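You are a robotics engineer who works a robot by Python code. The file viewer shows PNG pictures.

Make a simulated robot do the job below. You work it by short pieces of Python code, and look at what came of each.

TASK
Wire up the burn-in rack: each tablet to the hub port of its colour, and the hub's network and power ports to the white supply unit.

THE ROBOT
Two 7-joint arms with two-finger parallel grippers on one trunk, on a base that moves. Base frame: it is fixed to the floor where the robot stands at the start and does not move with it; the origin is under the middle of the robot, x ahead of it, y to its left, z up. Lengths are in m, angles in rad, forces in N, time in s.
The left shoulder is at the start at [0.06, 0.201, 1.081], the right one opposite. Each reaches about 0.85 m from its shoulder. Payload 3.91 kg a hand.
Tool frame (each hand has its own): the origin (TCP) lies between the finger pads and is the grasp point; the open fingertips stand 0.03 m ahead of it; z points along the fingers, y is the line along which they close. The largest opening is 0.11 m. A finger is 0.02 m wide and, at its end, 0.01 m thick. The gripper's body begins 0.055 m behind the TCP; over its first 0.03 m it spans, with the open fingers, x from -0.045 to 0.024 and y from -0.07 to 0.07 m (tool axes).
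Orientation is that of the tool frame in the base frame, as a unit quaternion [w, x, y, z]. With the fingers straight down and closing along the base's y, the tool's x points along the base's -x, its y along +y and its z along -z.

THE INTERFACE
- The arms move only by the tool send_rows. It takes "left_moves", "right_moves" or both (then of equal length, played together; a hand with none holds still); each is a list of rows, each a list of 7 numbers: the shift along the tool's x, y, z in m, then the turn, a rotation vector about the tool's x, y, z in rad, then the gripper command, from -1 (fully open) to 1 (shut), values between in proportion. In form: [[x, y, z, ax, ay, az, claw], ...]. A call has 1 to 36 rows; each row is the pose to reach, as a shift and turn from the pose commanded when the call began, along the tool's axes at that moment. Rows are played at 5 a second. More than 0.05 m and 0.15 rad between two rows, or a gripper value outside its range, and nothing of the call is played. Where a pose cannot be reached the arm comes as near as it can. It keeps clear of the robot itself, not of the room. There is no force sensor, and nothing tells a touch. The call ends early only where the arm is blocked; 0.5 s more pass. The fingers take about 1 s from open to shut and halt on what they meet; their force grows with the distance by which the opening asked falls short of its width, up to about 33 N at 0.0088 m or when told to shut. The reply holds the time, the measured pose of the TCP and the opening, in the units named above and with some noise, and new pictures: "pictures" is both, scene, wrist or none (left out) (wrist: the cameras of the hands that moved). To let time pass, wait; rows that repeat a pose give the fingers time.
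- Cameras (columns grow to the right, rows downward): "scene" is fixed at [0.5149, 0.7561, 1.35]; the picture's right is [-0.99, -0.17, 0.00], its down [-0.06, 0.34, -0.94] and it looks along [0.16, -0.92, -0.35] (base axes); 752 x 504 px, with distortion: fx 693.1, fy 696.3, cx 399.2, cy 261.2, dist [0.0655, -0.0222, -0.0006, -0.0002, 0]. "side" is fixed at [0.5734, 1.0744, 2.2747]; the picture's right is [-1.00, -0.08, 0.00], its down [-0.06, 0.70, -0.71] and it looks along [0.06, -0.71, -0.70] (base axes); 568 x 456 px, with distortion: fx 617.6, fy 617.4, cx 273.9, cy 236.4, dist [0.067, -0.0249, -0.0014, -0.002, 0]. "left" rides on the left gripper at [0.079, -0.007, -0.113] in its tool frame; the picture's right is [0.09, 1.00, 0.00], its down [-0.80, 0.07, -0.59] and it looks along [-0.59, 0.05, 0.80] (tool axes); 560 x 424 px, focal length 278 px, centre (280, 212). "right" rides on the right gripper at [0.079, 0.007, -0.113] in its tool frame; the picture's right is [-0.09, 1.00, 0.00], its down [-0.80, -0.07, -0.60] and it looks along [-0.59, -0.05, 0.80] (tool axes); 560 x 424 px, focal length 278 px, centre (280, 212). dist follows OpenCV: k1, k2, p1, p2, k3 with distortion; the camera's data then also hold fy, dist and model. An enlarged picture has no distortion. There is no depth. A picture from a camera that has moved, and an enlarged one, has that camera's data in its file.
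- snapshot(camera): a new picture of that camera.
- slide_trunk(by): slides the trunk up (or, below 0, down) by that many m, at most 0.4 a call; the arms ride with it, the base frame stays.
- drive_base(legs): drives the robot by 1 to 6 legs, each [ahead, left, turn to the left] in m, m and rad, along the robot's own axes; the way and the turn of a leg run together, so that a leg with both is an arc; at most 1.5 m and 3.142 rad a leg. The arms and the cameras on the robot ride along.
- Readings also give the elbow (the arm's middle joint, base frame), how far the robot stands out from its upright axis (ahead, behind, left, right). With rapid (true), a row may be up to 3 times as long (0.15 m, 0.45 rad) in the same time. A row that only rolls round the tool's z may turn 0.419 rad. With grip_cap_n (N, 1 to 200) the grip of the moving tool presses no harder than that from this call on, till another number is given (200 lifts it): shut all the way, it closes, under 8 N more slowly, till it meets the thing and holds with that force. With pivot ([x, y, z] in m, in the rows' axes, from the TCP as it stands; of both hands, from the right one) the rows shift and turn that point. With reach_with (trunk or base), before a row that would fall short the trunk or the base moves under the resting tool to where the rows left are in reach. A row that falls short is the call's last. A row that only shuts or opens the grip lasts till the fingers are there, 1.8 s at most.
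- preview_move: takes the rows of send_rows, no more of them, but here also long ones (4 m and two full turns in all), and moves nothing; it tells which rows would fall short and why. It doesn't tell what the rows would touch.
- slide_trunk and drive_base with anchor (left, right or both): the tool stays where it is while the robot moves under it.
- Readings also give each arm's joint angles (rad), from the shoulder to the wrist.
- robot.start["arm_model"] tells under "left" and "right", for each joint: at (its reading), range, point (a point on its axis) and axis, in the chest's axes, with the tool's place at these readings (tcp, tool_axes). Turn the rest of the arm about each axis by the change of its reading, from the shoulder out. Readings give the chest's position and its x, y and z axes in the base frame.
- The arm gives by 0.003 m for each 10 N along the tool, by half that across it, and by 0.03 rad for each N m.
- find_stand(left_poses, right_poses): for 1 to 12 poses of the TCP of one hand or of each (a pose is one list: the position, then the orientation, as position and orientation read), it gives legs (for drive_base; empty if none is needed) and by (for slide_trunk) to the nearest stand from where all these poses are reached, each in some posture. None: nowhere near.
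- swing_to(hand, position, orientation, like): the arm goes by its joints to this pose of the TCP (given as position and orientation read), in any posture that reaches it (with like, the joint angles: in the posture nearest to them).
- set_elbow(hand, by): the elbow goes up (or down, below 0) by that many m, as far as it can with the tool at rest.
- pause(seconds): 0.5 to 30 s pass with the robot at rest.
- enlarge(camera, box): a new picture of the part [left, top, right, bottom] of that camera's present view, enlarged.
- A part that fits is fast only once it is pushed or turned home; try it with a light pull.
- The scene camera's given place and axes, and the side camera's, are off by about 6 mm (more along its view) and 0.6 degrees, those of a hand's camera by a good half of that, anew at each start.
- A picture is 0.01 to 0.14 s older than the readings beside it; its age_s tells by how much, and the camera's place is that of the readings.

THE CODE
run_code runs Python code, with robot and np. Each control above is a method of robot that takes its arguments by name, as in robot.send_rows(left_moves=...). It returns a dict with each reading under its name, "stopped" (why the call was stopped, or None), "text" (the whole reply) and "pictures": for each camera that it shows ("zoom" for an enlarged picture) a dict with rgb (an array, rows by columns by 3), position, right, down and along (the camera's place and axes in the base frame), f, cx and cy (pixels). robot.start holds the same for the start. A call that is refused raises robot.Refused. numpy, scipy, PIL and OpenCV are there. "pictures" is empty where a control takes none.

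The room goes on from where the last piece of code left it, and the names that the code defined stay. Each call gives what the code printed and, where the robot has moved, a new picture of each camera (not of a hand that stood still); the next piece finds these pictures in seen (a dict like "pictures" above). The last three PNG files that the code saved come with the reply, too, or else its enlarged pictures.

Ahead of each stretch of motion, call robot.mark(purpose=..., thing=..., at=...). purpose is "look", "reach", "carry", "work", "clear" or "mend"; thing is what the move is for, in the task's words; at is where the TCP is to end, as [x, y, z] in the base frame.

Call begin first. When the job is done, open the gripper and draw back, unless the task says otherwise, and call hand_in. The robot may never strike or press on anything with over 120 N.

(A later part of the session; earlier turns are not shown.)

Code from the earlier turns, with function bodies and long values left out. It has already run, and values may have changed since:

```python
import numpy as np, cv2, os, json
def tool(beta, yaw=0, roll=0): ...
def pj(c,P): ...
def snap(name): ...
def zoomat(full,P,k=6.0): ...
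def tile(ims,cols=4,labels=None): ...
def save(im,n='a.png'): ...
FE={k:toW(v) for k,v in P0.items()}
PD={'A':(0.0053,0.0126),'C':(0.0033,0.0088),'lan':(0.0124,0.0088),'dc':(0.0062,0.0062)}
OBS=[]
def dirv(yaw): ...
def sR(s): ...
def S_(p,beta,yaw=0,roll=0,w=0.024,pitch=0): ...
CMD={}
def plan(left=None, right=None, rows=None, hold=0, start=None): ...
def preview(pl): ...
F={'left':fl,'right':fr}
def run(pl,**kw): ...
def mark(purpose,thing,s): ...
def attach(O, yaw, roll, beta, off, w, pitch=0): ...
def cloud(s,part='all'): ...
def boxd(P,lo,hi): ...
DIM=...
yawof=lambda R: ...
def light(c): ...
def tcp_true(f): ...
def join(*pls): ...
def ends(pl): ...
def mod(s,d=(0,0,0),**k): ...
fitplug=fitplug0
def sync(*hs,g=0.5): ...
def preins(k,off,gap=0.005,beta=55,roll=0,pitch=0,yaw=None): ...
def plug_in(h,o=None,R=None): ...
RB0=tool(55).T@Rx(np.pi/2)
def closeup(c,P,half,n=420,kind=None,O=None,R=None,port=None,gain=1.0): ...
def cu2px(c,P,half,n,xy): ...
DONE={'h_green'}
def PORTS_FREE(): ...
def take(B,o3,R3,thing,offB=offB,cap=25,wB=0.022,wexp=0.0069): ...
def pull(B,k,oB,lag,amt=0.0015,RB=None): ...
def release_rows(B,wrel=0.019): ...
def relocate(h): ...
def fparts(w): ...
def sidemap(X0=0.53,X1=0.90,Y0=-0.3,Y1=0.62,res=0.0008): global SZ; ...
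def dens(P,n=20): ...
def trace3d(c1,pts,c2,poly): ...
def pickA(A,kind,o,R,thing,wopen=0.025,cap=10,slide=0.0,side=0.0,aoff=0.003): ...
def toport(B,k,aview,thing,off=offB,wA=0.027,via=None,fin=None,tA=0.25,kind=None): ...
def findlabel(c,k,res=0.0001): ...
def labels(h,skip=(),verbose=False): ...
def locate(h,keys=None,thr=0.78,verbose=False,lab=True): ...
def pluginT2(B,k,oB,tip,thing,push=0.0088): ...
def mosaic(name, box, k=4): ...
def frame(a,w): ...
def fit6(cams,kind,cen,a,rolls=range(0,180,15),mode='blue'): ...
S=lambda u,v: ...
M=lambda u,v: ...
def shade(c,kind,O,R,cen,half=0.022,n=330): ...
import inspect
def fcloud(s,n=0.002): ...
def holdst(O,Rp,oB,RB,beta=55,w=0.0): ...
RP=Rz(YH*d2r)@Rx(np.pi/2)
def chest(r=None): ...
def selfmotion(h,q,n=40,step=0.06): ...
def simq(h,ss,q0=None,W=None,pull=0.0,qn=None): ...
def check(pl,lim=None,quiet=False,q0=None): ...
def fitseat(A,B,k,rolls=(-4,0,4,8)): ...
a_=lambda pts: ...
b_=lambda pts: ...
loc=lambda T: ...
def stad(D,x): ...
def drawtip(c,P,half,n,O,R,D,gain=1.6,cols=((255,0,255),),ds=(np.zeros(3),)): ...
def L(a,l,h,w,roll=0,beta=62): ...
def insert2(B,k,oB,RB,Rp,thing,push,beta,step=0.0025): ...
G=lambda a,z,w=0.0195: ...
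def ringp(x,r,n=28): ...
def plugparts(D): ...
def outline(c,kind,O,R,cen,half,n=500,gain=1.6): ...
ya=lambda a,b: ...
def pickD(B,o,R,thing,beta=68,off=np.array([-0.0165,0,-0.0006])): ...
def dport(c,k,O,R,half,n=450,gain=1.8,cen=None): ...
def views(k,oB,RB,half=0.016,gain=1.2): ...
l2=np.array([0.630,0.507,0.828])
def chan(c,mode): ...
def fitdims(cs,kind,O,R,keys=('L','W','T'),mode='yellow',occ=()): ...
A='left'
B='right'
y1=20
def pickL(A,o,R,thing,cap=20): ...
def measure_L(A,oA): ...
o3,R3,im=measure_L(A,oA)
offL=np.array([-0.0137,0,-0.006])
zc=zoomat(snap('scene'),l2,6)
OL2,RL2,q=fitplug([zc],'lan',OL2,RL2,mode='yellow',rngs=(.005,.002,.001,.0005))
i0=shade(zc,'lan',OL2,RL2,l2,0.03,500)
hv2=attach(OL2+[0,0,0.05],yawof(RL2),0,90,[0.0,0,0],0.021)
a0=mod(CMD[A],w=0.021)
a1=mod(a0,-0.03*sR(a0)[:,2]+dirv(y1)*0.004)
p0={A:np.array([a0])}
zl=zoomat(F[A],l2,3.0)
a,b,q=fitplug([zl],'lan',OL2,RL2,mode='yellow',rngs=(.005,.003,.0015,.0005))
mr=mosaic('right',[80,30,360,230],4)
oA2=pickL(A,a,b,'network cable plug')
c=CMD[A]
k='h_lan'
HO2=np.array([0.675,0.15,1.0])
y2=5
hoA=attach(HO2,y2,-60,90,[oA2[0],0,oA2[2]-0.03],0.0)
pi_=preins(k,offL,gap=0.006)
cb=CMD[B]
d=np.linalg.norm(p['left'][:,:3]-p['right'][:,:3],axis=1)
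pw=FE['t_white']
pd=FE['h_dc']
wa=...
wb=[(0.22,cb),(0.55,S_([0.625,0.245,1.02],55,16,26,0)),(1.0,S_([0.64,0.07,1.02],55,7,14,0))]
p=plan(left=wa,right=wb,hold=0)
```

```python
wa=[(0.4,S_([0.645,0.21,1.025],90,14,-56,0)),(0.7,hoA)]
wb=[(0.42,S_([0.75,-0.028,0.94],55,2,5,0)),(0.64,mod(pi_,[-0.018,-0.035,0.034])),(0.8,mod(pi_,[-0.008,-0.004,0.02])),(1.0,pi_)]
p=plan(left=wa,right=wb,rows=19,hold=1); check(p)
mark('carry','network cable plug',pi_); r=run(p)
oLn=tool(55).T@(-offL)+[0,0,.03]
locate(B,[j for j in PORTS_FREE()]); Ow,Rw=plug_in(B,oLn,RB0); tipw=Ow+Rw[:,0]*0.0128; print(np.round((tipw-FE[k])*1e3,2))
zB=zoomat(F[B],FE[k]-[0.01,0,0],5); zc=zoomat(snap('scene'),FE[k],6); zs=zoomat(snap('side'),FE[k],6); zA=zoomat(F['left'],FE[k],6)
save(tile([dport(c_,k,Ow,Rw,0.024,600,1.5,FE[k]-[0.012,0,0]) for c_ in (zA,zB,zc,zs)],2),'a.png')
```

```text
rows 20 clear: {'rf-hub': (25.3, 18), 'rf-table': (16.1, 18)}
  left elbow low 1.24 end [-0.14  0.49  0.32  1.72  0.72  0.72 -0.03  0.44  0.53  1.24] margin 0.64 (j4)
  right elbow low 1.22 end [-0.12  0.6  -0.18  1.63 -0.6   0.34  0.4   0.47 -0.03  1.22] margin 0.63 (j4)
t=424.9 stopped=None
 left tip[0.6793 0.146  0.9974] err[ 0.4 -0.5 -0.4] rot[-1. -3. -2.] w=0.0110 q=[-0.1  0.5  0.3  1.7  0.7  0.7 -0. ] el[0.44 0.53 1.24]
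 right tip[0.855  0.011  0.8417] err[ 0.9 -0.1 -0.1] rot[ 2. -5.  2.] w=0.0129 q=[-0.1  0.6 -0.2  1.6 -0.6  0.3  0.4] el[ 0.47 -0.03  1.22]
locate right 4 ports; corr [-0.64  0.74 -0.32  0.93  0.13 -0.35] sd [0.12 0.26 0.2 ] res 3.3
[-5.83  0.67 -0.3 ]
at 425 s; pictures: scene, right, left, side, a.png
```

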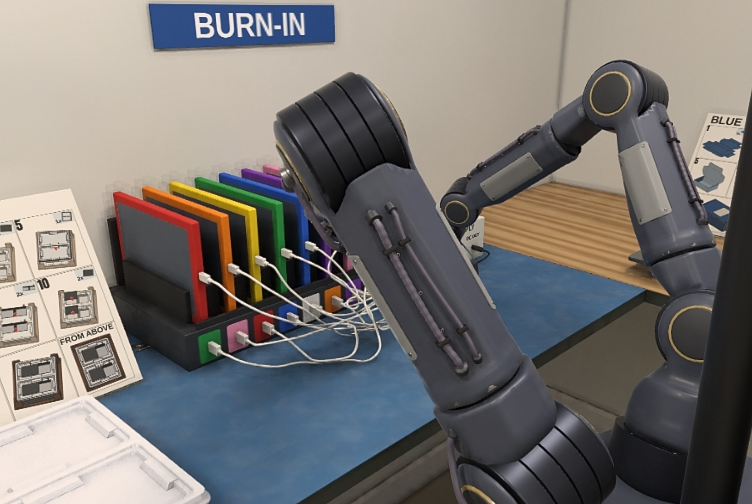

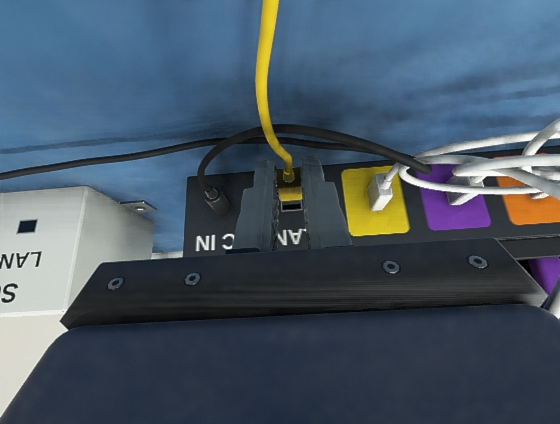

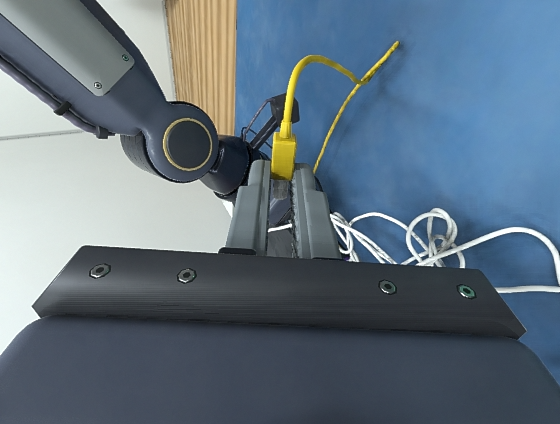

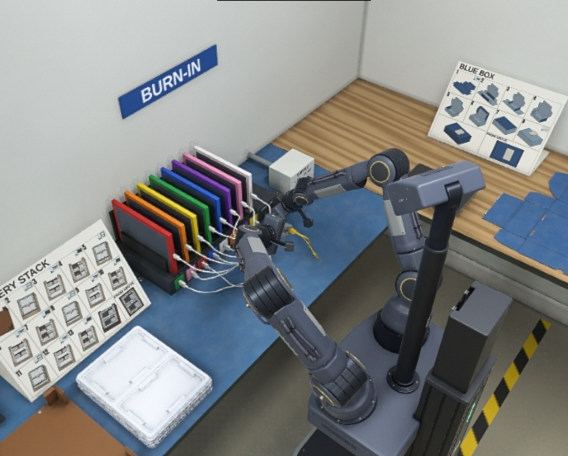

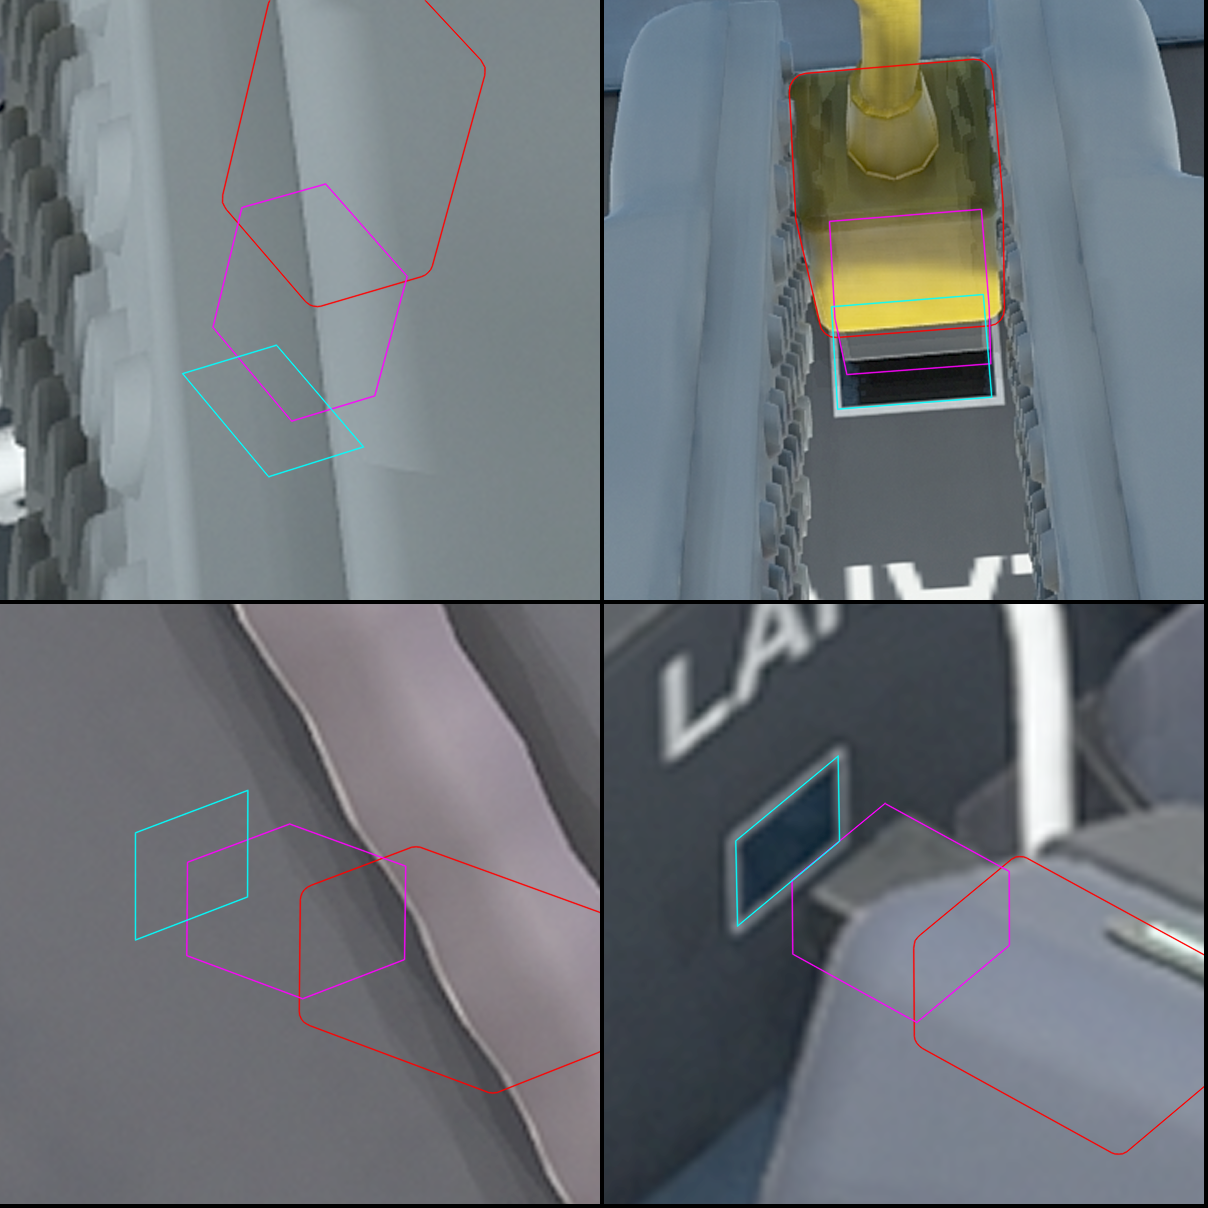

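```python
p_,R_=tcp_true(F[B]); oB=R_.T@(Ow+[-0.0001,-0.00005,-0.0002]-p_)
def views(k,oB,RB,half=0.02,gain=1.4):
    O,R=plug_in(B,oB,RB); return [dport(zoomat(snap('side'),FE[k],6),k,O,R,half,420,gain),dport(zoomat(F[B],FE[k]-[0.006,0,0],5),k,O,R,half,420,gain)]
x,lag,i1=insert2(B,k,oB,RB0,RP,'network cable plug',0.007,55,step=0.003); ims=views(k,oB,RB0)
if x>-0.0012:
    x2,lag2,i2=pull(B,k,oB,lag,0.002,RB0); ims+=views(k,oB,RB0)
save(tile(ims,4),'a.png')
```

```text
gap [ 5.93 -0.62  0.5 ] turn [-0.2  0.3 -0.1]
t=427.4 stopped=None
 right tip[0.873  0.0101 0.8418] err[-7.  -1.  -0.2] rot[-5. 16.  3.] w=0.0129 q=[-0.1  0.6 -0.1  1.5 -0.6  0.4  0.4] el[ 0.49 -0.03  1.21]
locate right 2 ports; corr [ 0.34  1.11  0.69  0.14 -0.16  0.12] sd [0.55 0.33 0.31] res 0.5
front-port [0.44 0.2  0.33] lag 6.7
t=428.1 stopped=None
 right tip[0.8723 0.0108 0.8426] err[ 1.  -0.3  0.6] rot[-2. -1.  2.] w=0.0129 q=[-0.1  0.6 -0.1  1.6 -0.6  0.4  0.4] el[ 0.48 -0.03  1.21]
locate right 2 ports; corr [ 0.78  0.37 -0.3  -0.07  0.   -0.07] sd [0.57 0.33 0.3 ] res 0.8
front-port [0.07 0.07 0.29] lag -1.7
at 428 s; pictures: scene, right, side, a.png
```

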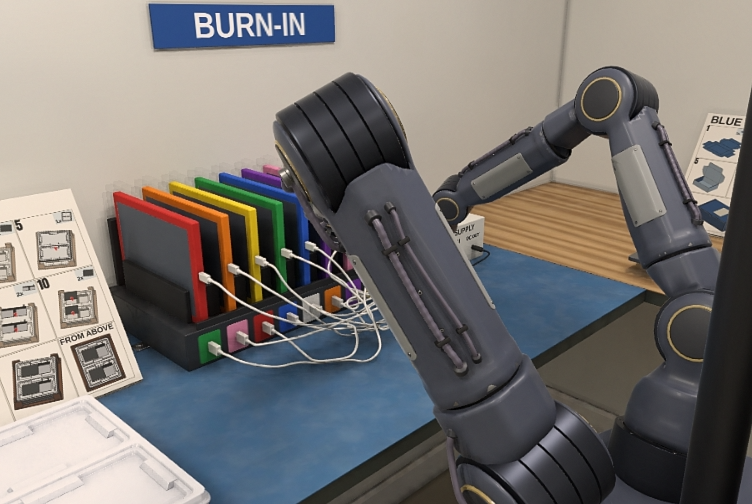

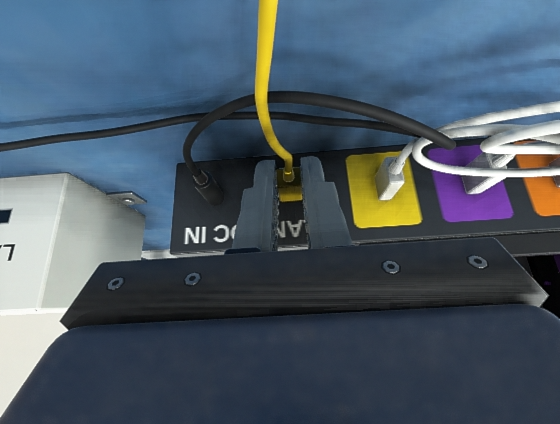

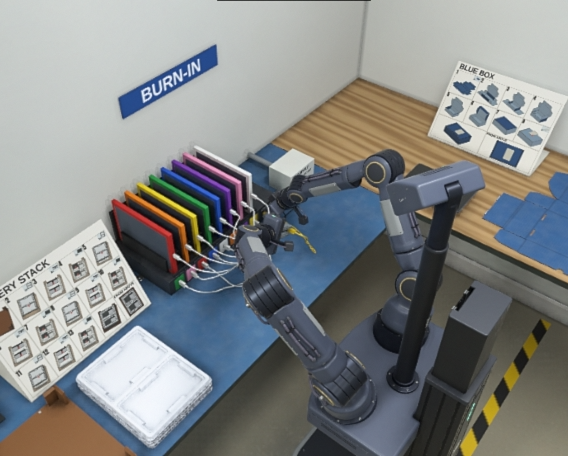

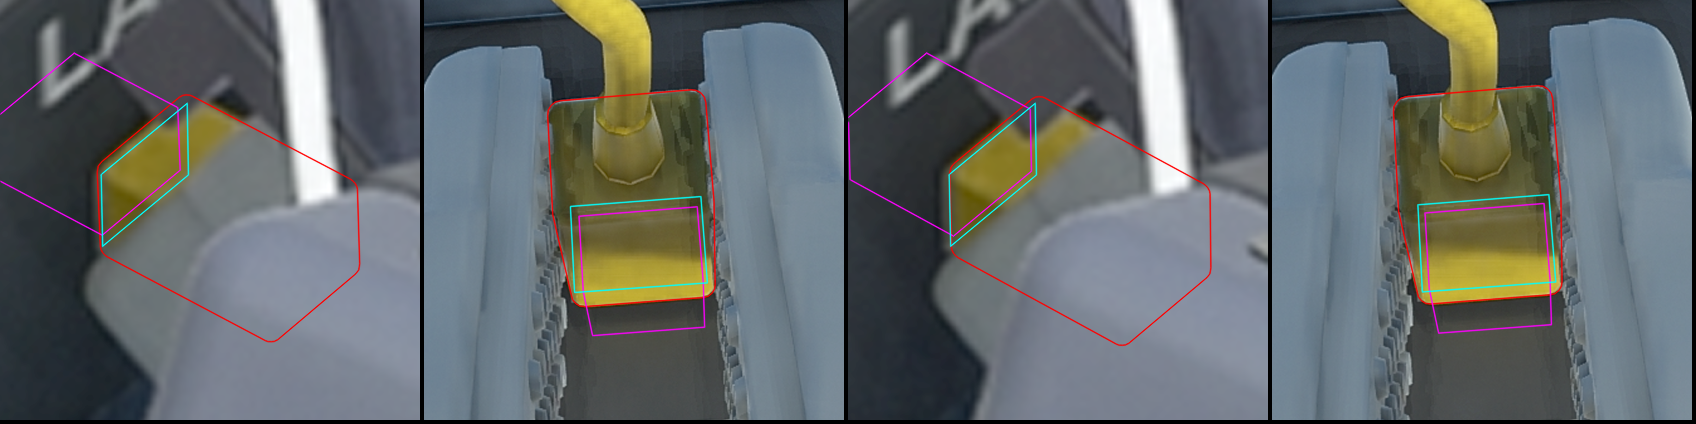

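```python
DONE.add('h_lan')
rr,b1=release_rows('right',0.023); p0={'right':np.array(rr)}
hoB=attach(HO2,y2,30,55,offL,0.024); preB=mod(hoB,-0.03*sR(hoB)[:,2])
p=plan(right=[mod(b1,[0,-0.003,0]),S_([0.80,-0.02,0.925],55,0,4,0.024),S_([0.70,0.035,1.005],55,3,18,0.024),mod(preB,[-0.008,-0.03,0.012]),preB],start=ends(p0),hold=1); check(p)
mark('reach','network cable plug',preB); run(join(p0,p))
o3,R3,im=measure_L(A,oA2); save(im,'a.png')
```

```text
rows 15 clear: {'rf-hub': (15.1, 0), 'rf-table': (28.6, 0), 'lf-rf': (16.3, 13)}
  right elbow low 1.22 end [ 0.03 -0.16  0.26  2.08  0.16  0.62  0.12  0.23 -0.07  1.26] margin 0.57 (j4)
t=432.2 stopped=None
 right tip[0.6439 0.1389 1.0177] err[-1.1  0.9  1.6] rot[-5.  8. -0.] w=0.0243 q=[ 0.  -0.2  0.3  2.1  0.1  0.6  0.1] el[ 0.23 -0.07  1.27]
no ports seen by left
locate right 7 ports; corr [ 0.94 -0.72 -0.32  1.15 -0.1  -1.63] sd [0.29 0.46 0.38] res 0.9
world [0.6738 0.15   1.0003] [  4.8  -0.3 -58.5] (128, 0.3) shift [-0.6  0.7  1.1]
at 432 s; pictures: scene, right, side, a.png
```

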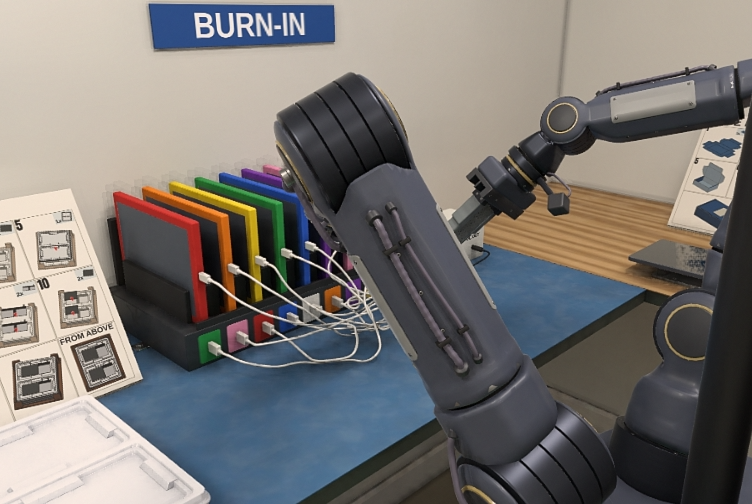

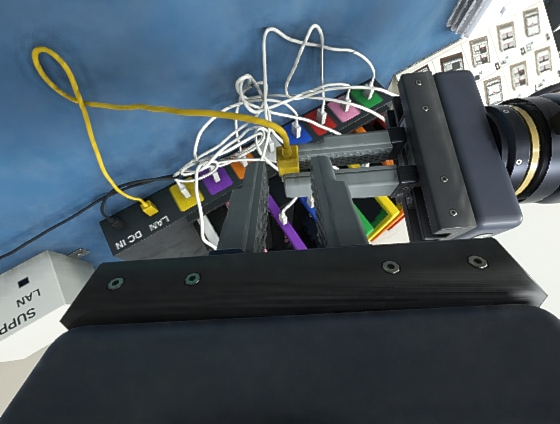

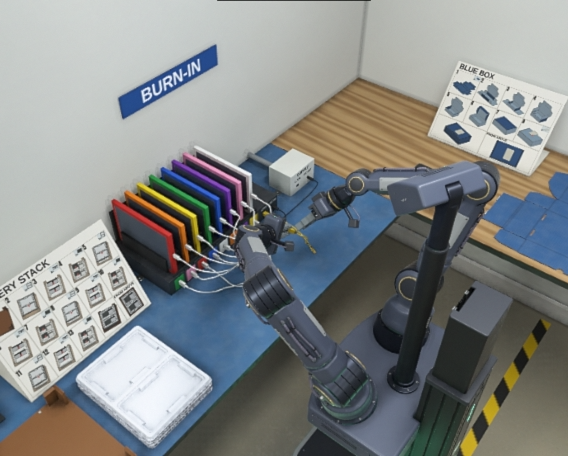

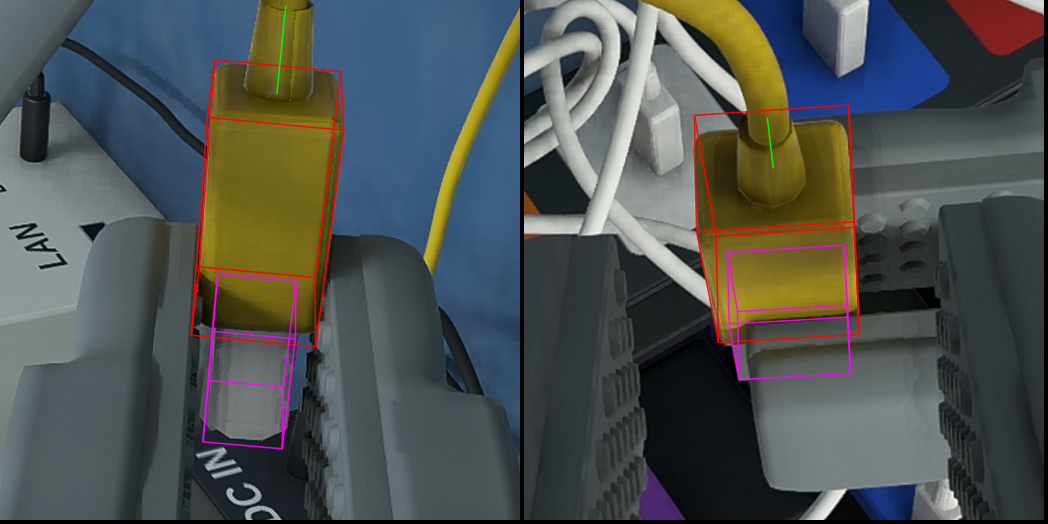

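```python
zb=zoomat(F[B],o3-R3[:,0]*0.006,5); p_,R_=tcp_true(F[A]); occ=[P@R_.T+p_ for P in fparts(0.012)]
o4,R4,q=fitplug([zb],'lan',o3,R3,free=(1,2),mode='yellow',rngs=(.002,.0012,.0005),occ=occ); print(np.round((o4-o3)*1e3,2),q); save(shade(zb,'lan',o4,R4,o3-R3[:,0]*.005,.026,520),'b.png')
assert np.linalg.norm(o4-o3)<0.002
take(B,o4,R4,'network cable plug',offB=offL,cap=28,wB=0.024,wexp=0.0131)
k='s_lan'; pi_=preins(k,offL,gap=0.006)
a0=mod(CMD[A],w=0.024); a1=mod(a0,-0.03*sR(a0)[:,2]+dirv(y2)*0.004); p0={A:np.array([a0]),B:np.array([CMD[B]])}
endL=S_([0.655,0.44,1.04],80,5,-25,0.05)
p=plan(left=[(0.17,a1),(0.8,endL)],right=[(0.22,CMD[B]),(0.52,S_([0.72,-0.02,0.965],55,2,16,0)),(0.8,mod(pi_,[-0.03,0.012,0.035],roll=3)),(1.0,pi_)],start=ends(p0),rows=20,hold=1); check(p); print(preview(join(p0,p))['text'][:200])
mark('carry','network cable plug',pi_); run(join(p0,p))
locate(B,[j for j in PORTS_FREE()]); Ow,Rw=plug_in(B,oLn,RB0); tipw=Ow+Rw[:,0]*0.0128; print(np.round((tipw-FE[k])*1e3,2))
zB=zoomat(F[B],FE[k]-[0.01,0,0],5); zc=zoomat(snap('scene'),FE[k],6); zs=zoomat(snap('side'),FE[k],6)
save(tile([dport(c_,k,Ow,Rw,0.024,560,1.2,FE[k]-[0.012,0,0]) for c_ in (zB,zc,zs)],3),'a.png')
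```

```text
[ 0.02 -0.34  0.72] (47, 0.36)
t=434.6 stopped=None
 right tip[0.66   0.1527 0.9947] err[ 0.   1.1 -1.2] rot[-2. -4. -0.] w=0.0126 q=[ 0.  -0.1  0.3  2.1  0.1  0.5  0.1] el[ 0.26 -0.07  1.27]
rows 21 clear: {'rf-supply': (24.5, 19), 'rf-table': (17.1, 19), 'lf-rf': (7.4, 0)}
  left elbow low 1.24 end [-0.    0.04  0.08  1.62  0.05  1.26  0.15  0.3   0.57  1.27] margin 0.74 (j6)
  right elbow low 1.19 end [ 0.35  0.59 -0.08  1.39  0.02  0.47 -0.52  0.46 -0.11  1.19] margin 0.56 (j4)
every row is in reach
t=440.2 stopped=None
 left tip[0.6557 0.4376 1.0409] err[ 0.7 -2.4  0.9] rot[-3.  4.  0.] w=0.0491 q=[-0.   0.   0.1  1.6  0.1  1.3  0.2] el[0.3  0.57 1.27]
 right tip[ 0.8573 -0.1775  0.8433] err[2.4 2.2 0.4] rot[ 5. -6.  6.] w=0.0126 q=[ 0.4  0.6 -0.1  1.4  0.   0.5 -0.5] el[ 0.46 -0.11  1.19]
no ports seen by right
[-3.68  2.32  0.56]
at 440 s; pictures: scene, right, left, side, b.png, a.png
```

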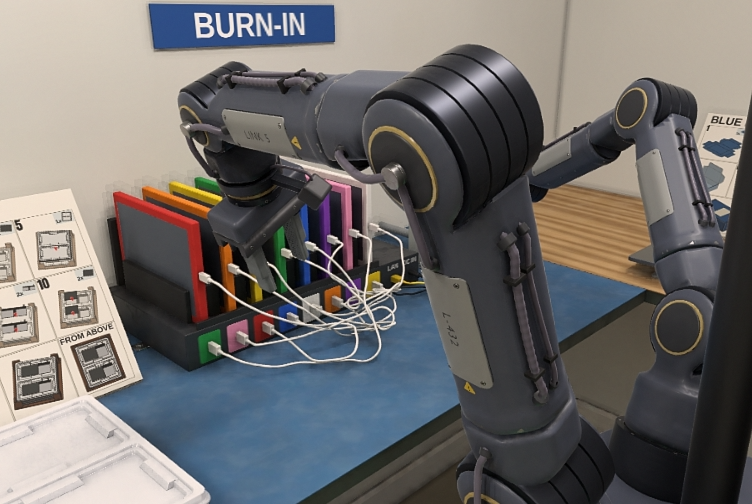

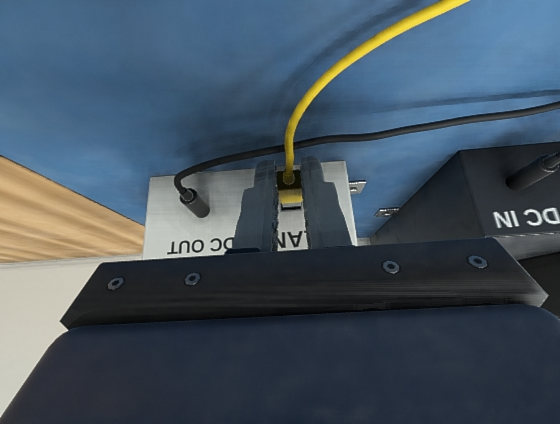

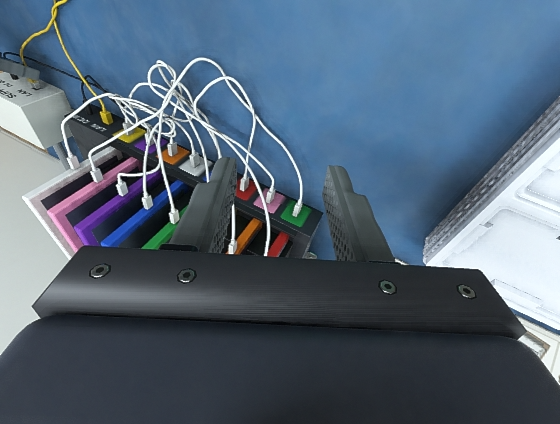

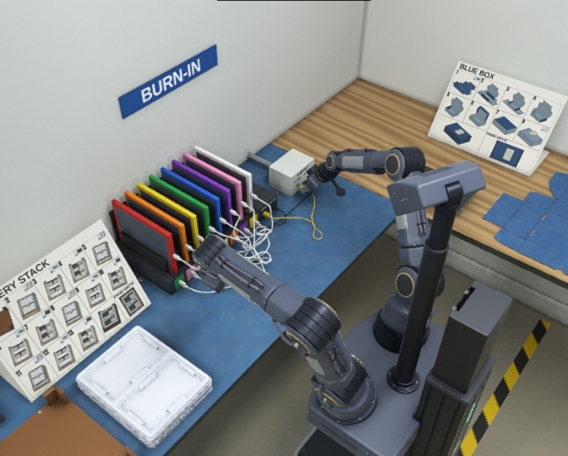

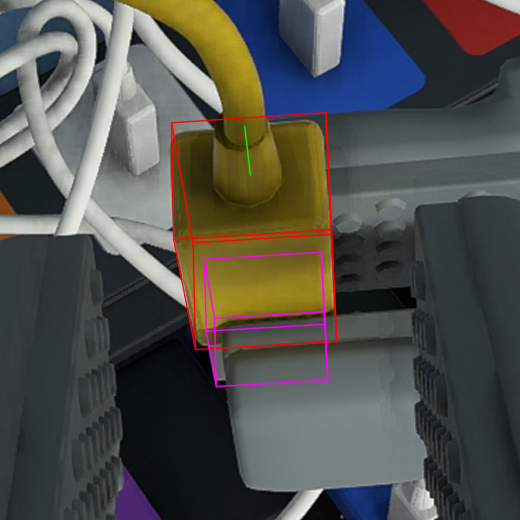

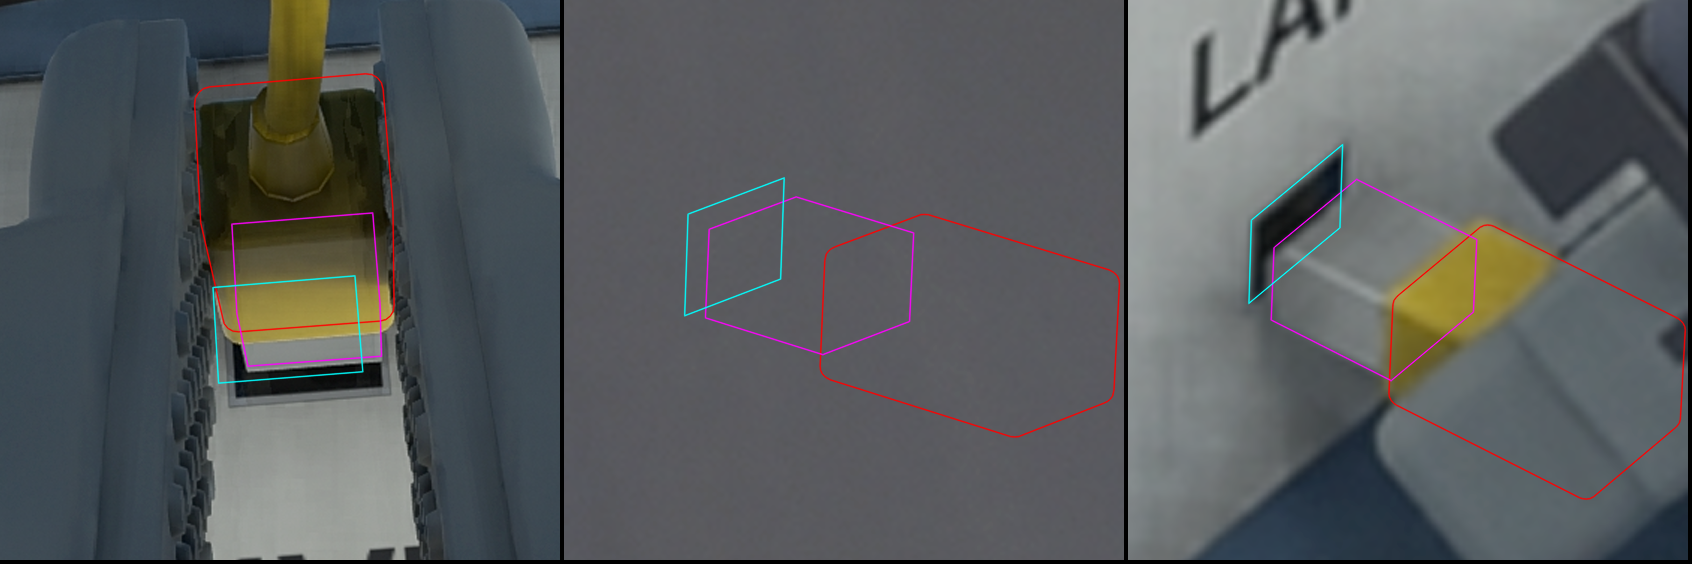

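```python
cen=FE[k]-[0.012,0,0]; w_,h_=PD['lan']
pts={(236,398):FE[k]+[0,-w_/2,h_/2],(383,387.5):FE[k]+[0,w_/2,h_/2]}
off_=np.mean([np.array(cu2px(zB,cen,0.024,560,a))-pj(zB,P) for a,P in pts.items()],0); print(off_)
OBS.append((light(zB),k,pj(zB,FE[k])+off_,0.5)); relocate(B)
zD=zoomat(F[B],FE['s_dc'],5)
Ow,Rw=plug_in(B,oLn,RB0); p_,R_=tcp_true(F[B]); occ=[P@R_.T+p_ for P in fparts(0.0135)]
On,Rn_,q=fitplug([zB,zs],'lan',Ow+[0.0005,0,0.001],Rw,free=(0,1,2),mode='yellow',rngs=(.0015,.0008,.0004),occ={B:occ,'side':occ},prior=np.array([.002,.002,.002,1,1,1])); print(q,np.round((On-Ow)*1e3,2),np.round((On+Rn_[:,0]*0.0128-FE[k])*1e3,2))
locate('left',PORTS_FREE()); zA=zoomat(F['left'],FE[k],6)
save(tile([dport(c_,k,On,Rn_,0.022,560,1.2,cen) for c_ in (zB,zA,zs)],3),'a.png')
```

```text
[12.9025 10.5586]
(31, 0.45) [ 3.55 -0.04 -0.35] [-0.63  0.66 -1.25]
locate left 7 ports; corr [-0.48  0.81  1.13  0.74 -0.26 -0.97] sd [0.52 0.44 0.52] res 1.0
at 440 s; pictures: a.png
```

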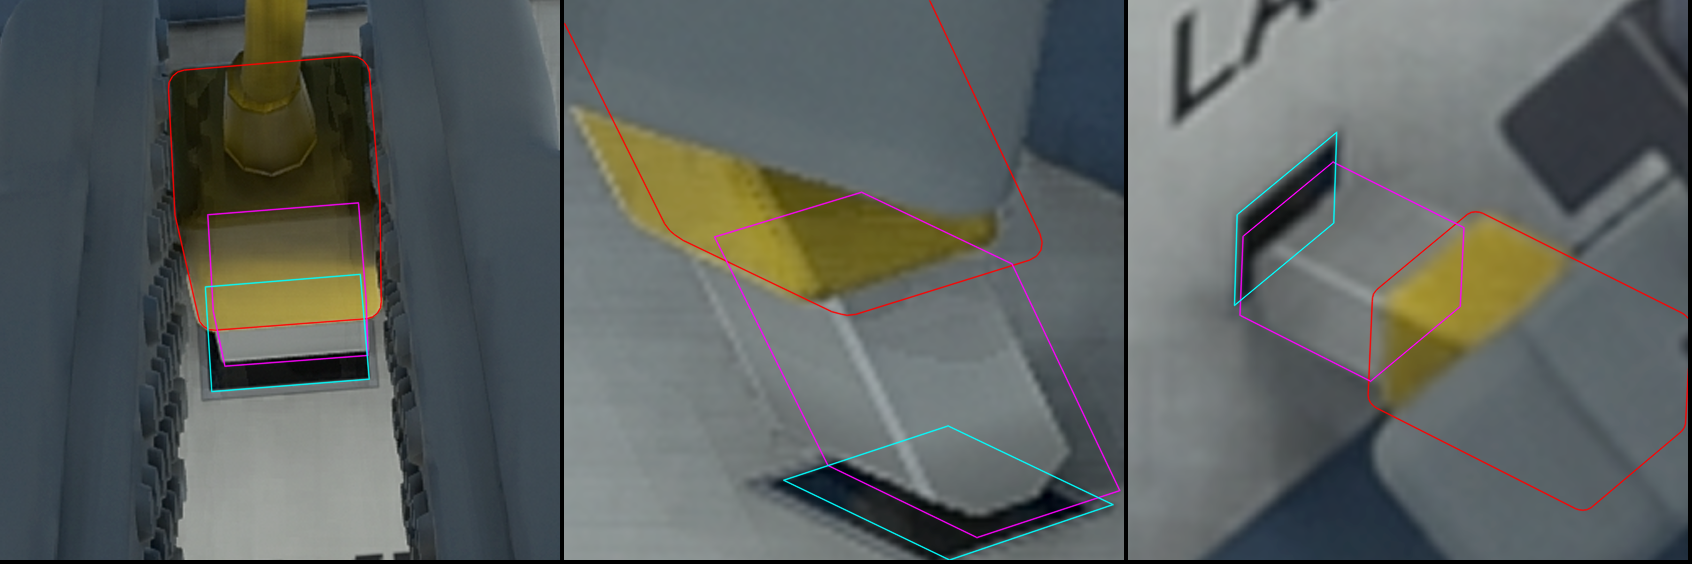

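```python
d_=np.array(cu2px(zA,cen,0.022,560,(300-19,300+4)))-np.array(cu2px(zA,cen,0.022,560,(300,300)))
OBS.append((light(zA),k,pj(zA,FE[k])+d_,0.4)); relocate('left')
v=On-zB['pn']; v/=np.linalg.norm(v)
On2,Rn_,q=fitplug([zB,zA,zs],'lan',On-v*0.0013,Rw,free=(0,1,2),mode='yellow',rngs=(.001,.0006,.0004),occ=occ,prior=np.array([.001,.001,.001,1,1,1])); print(q,np.round((On2-Ow)*1e3,2),np.round((On2+Rn_[:,0]*0.0128-FE[k])*1e3,2))
save(tile([dport(c_,k,On2,Rn_,0.022,560,1.2,FE[k]-[0.008,0,0]) for c_ in (zB,zA,zs)],3),'a.png')
```

```text
(41, 0.58) [2.37 0.03 0.26] [-1.82  0.73 -0.64]
at 440 s; pictures: a.png
```

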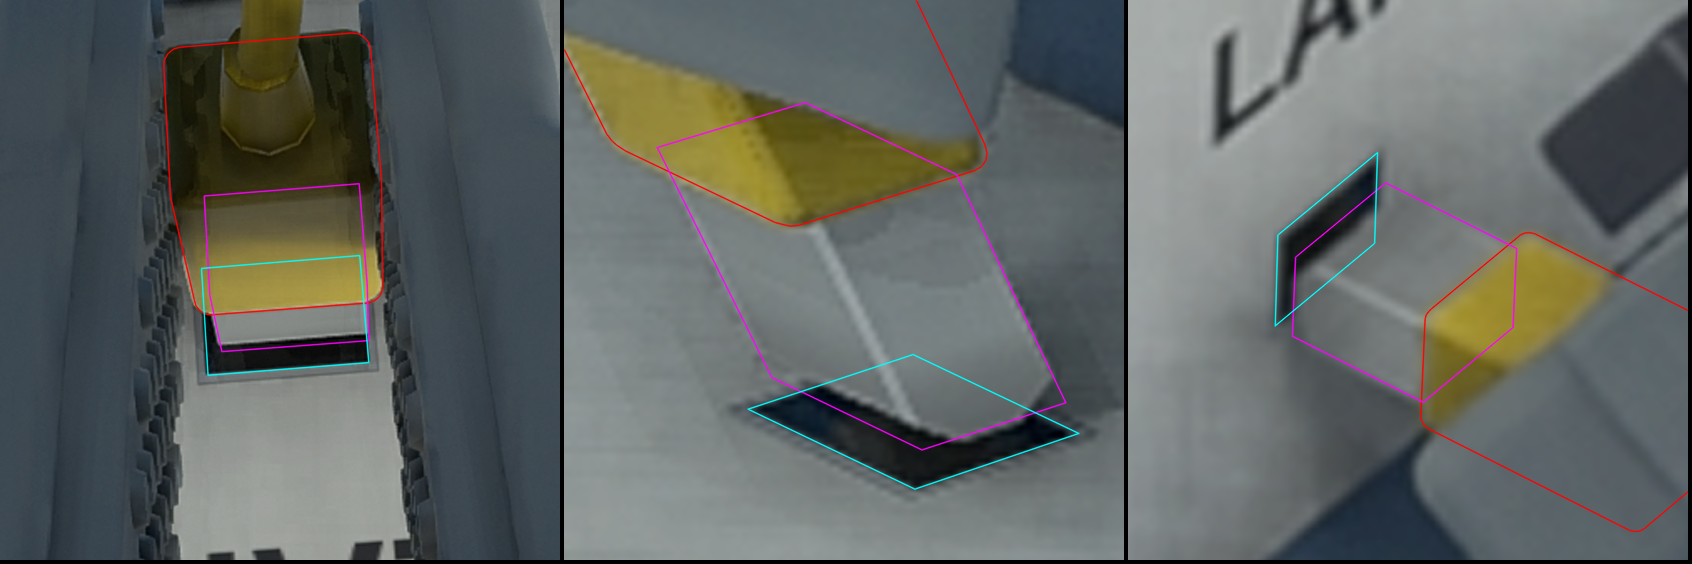

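```python
exec(inspect.getsource(insert2).replace('0.002<g','0.001<g').replace('[-min(g,0.0045),-min(g,0.003),-0.0018,-0.0006]','[-g,-0.0014,-0.0004]'))
p_,R_=tcp_true(F[B]); oB=R_.T@(On2+[0,-0.0002,0.00015]-p_); print(oB)
def views(k,oB,RB,half=0.02,gain=1.2):
    O,R=plug_in(B,oB,RB); return [closeup(zoomat(snap('side'),FE[k],6),FE[k]-[0.004,0,0],half,420,gain=gain),closeup(zoomat(F['left'],FE[k],6),FE[k]-[0.004,0,0],half,420,gain=gain)]
x,lag,i1=insert2(B,k,oB,RB0,RP,'network cable plug',0.007,55,step=0.003); ims=views(k,oB,RB0)
if x>-0.002:
    x2,lag2,i2=pull(B,k,oB,min(lag,0.007),0.002,RB0); ims+=views(k,oB,RB0)
save(tile(ims,4),'a.png')
```

```text
[-0.0168 -0.0002  0.034 ]
gap [ 1.82 -0.53  0.49] turn [-0.3  0.3 -0.3]
t=442.7 stopped=None
 right tip[ 0.8729 -0.1799  0.8445] err[-5.5 -0.3  2.1] rot[-1. 20. -2.] w=0.0126 q=[ 0.3  0.6 -0.1  1.3  0.   0.5 -0.5] el[ 0.47 -0.11  1.18]
no ports seen by right
front-port [ 1.63 -0.37  1.74] lag 5.8
t=443.5 stopped=None
 right tip[ 0.8719 -0.1801  0.8434] err[ 1.3 -0.5  1. ] rot[-2.  4. -5.] w=0.0126 q=[ 0.3  0.6 -0.1  1.3  0.   0.5 -0.5] el[ 0.47 -0.1   1.19]
no ports seen by right
front-port [ 0.51 -0.6   0.93] lag -1.3
at 444 s; pictures: scene, right, side, a.png
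```

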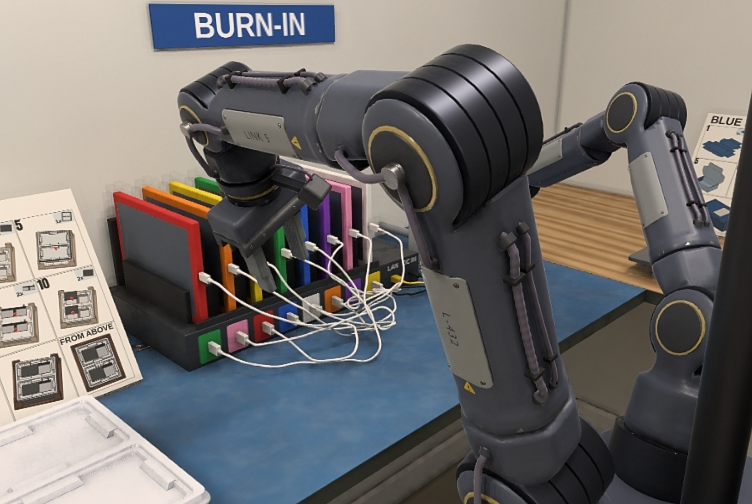

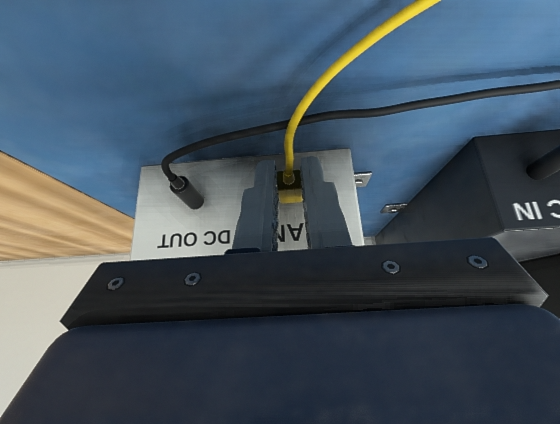

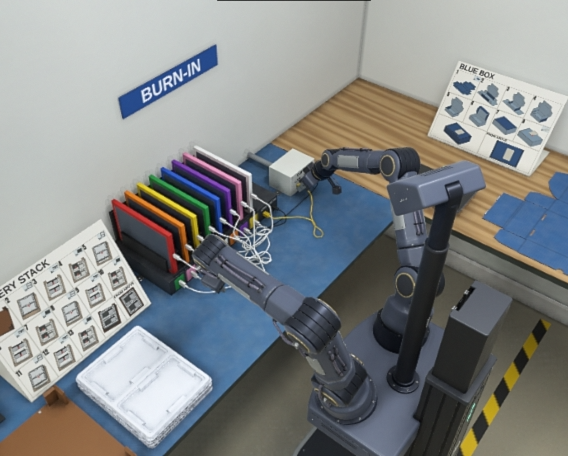

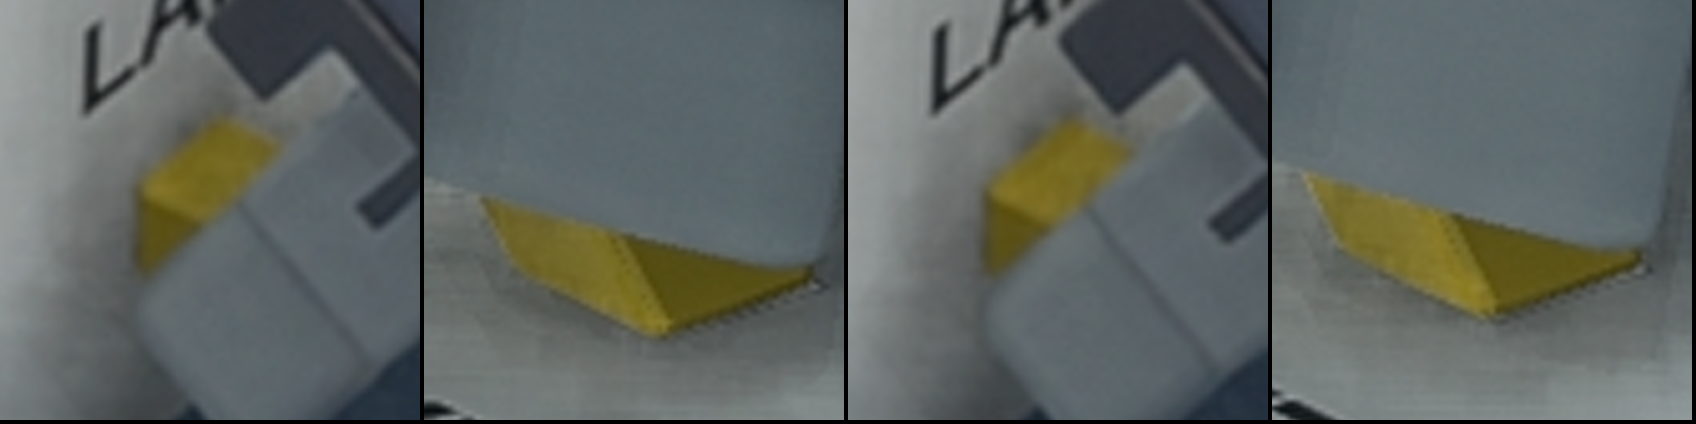

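```python
DONE.add('s_lan')
rr,b1=release_rows('right',0.023); p0={'right':np.array(rr)}
endR=S_([0.69,-0.10,1.04],75,8,15,0.05)
p=plan(right=[b1,S_([0.785,-0.165,0.945],62,2,4,0.035),endR],start=ends(p0),rows=10,hold=1); check(p)
mark('clear','network cable plug',endR); run(join(p0,p))
ms=mosaic('side',[130,130,345,320],6); save(ms['rgb'],'a.png')
mr=mosaic('right',[120,40,560,260],3); save(mr['rgb'],'b.png')
ml=mosaic('left',[0,20,340,260],4); save(ml['rgb'],'c.png')
```

```text
rows 11 clear: {'rf-supply': (17.0, 0)}
  right elbow low 1.19 end [ 0.21  0.16 -0.07  1.31  0.02  1.44 -0.42  0.34 -0.08  1.26] margin 0.57 (j6)
t=447.4 stopped=None
 right tip[ 0.6905 -0.0971  1.0416] err[0.5 2.9 1.6] rot[-5.  5. -4.] w=0.0499 q=[ 0.2  0.2 -0.1  1.3  0.   1.4 -0.4] el[ 0.34 -0.08  1.26]
at 447 s; pictures: scene, right, side, a.png, b.png, c.png
```

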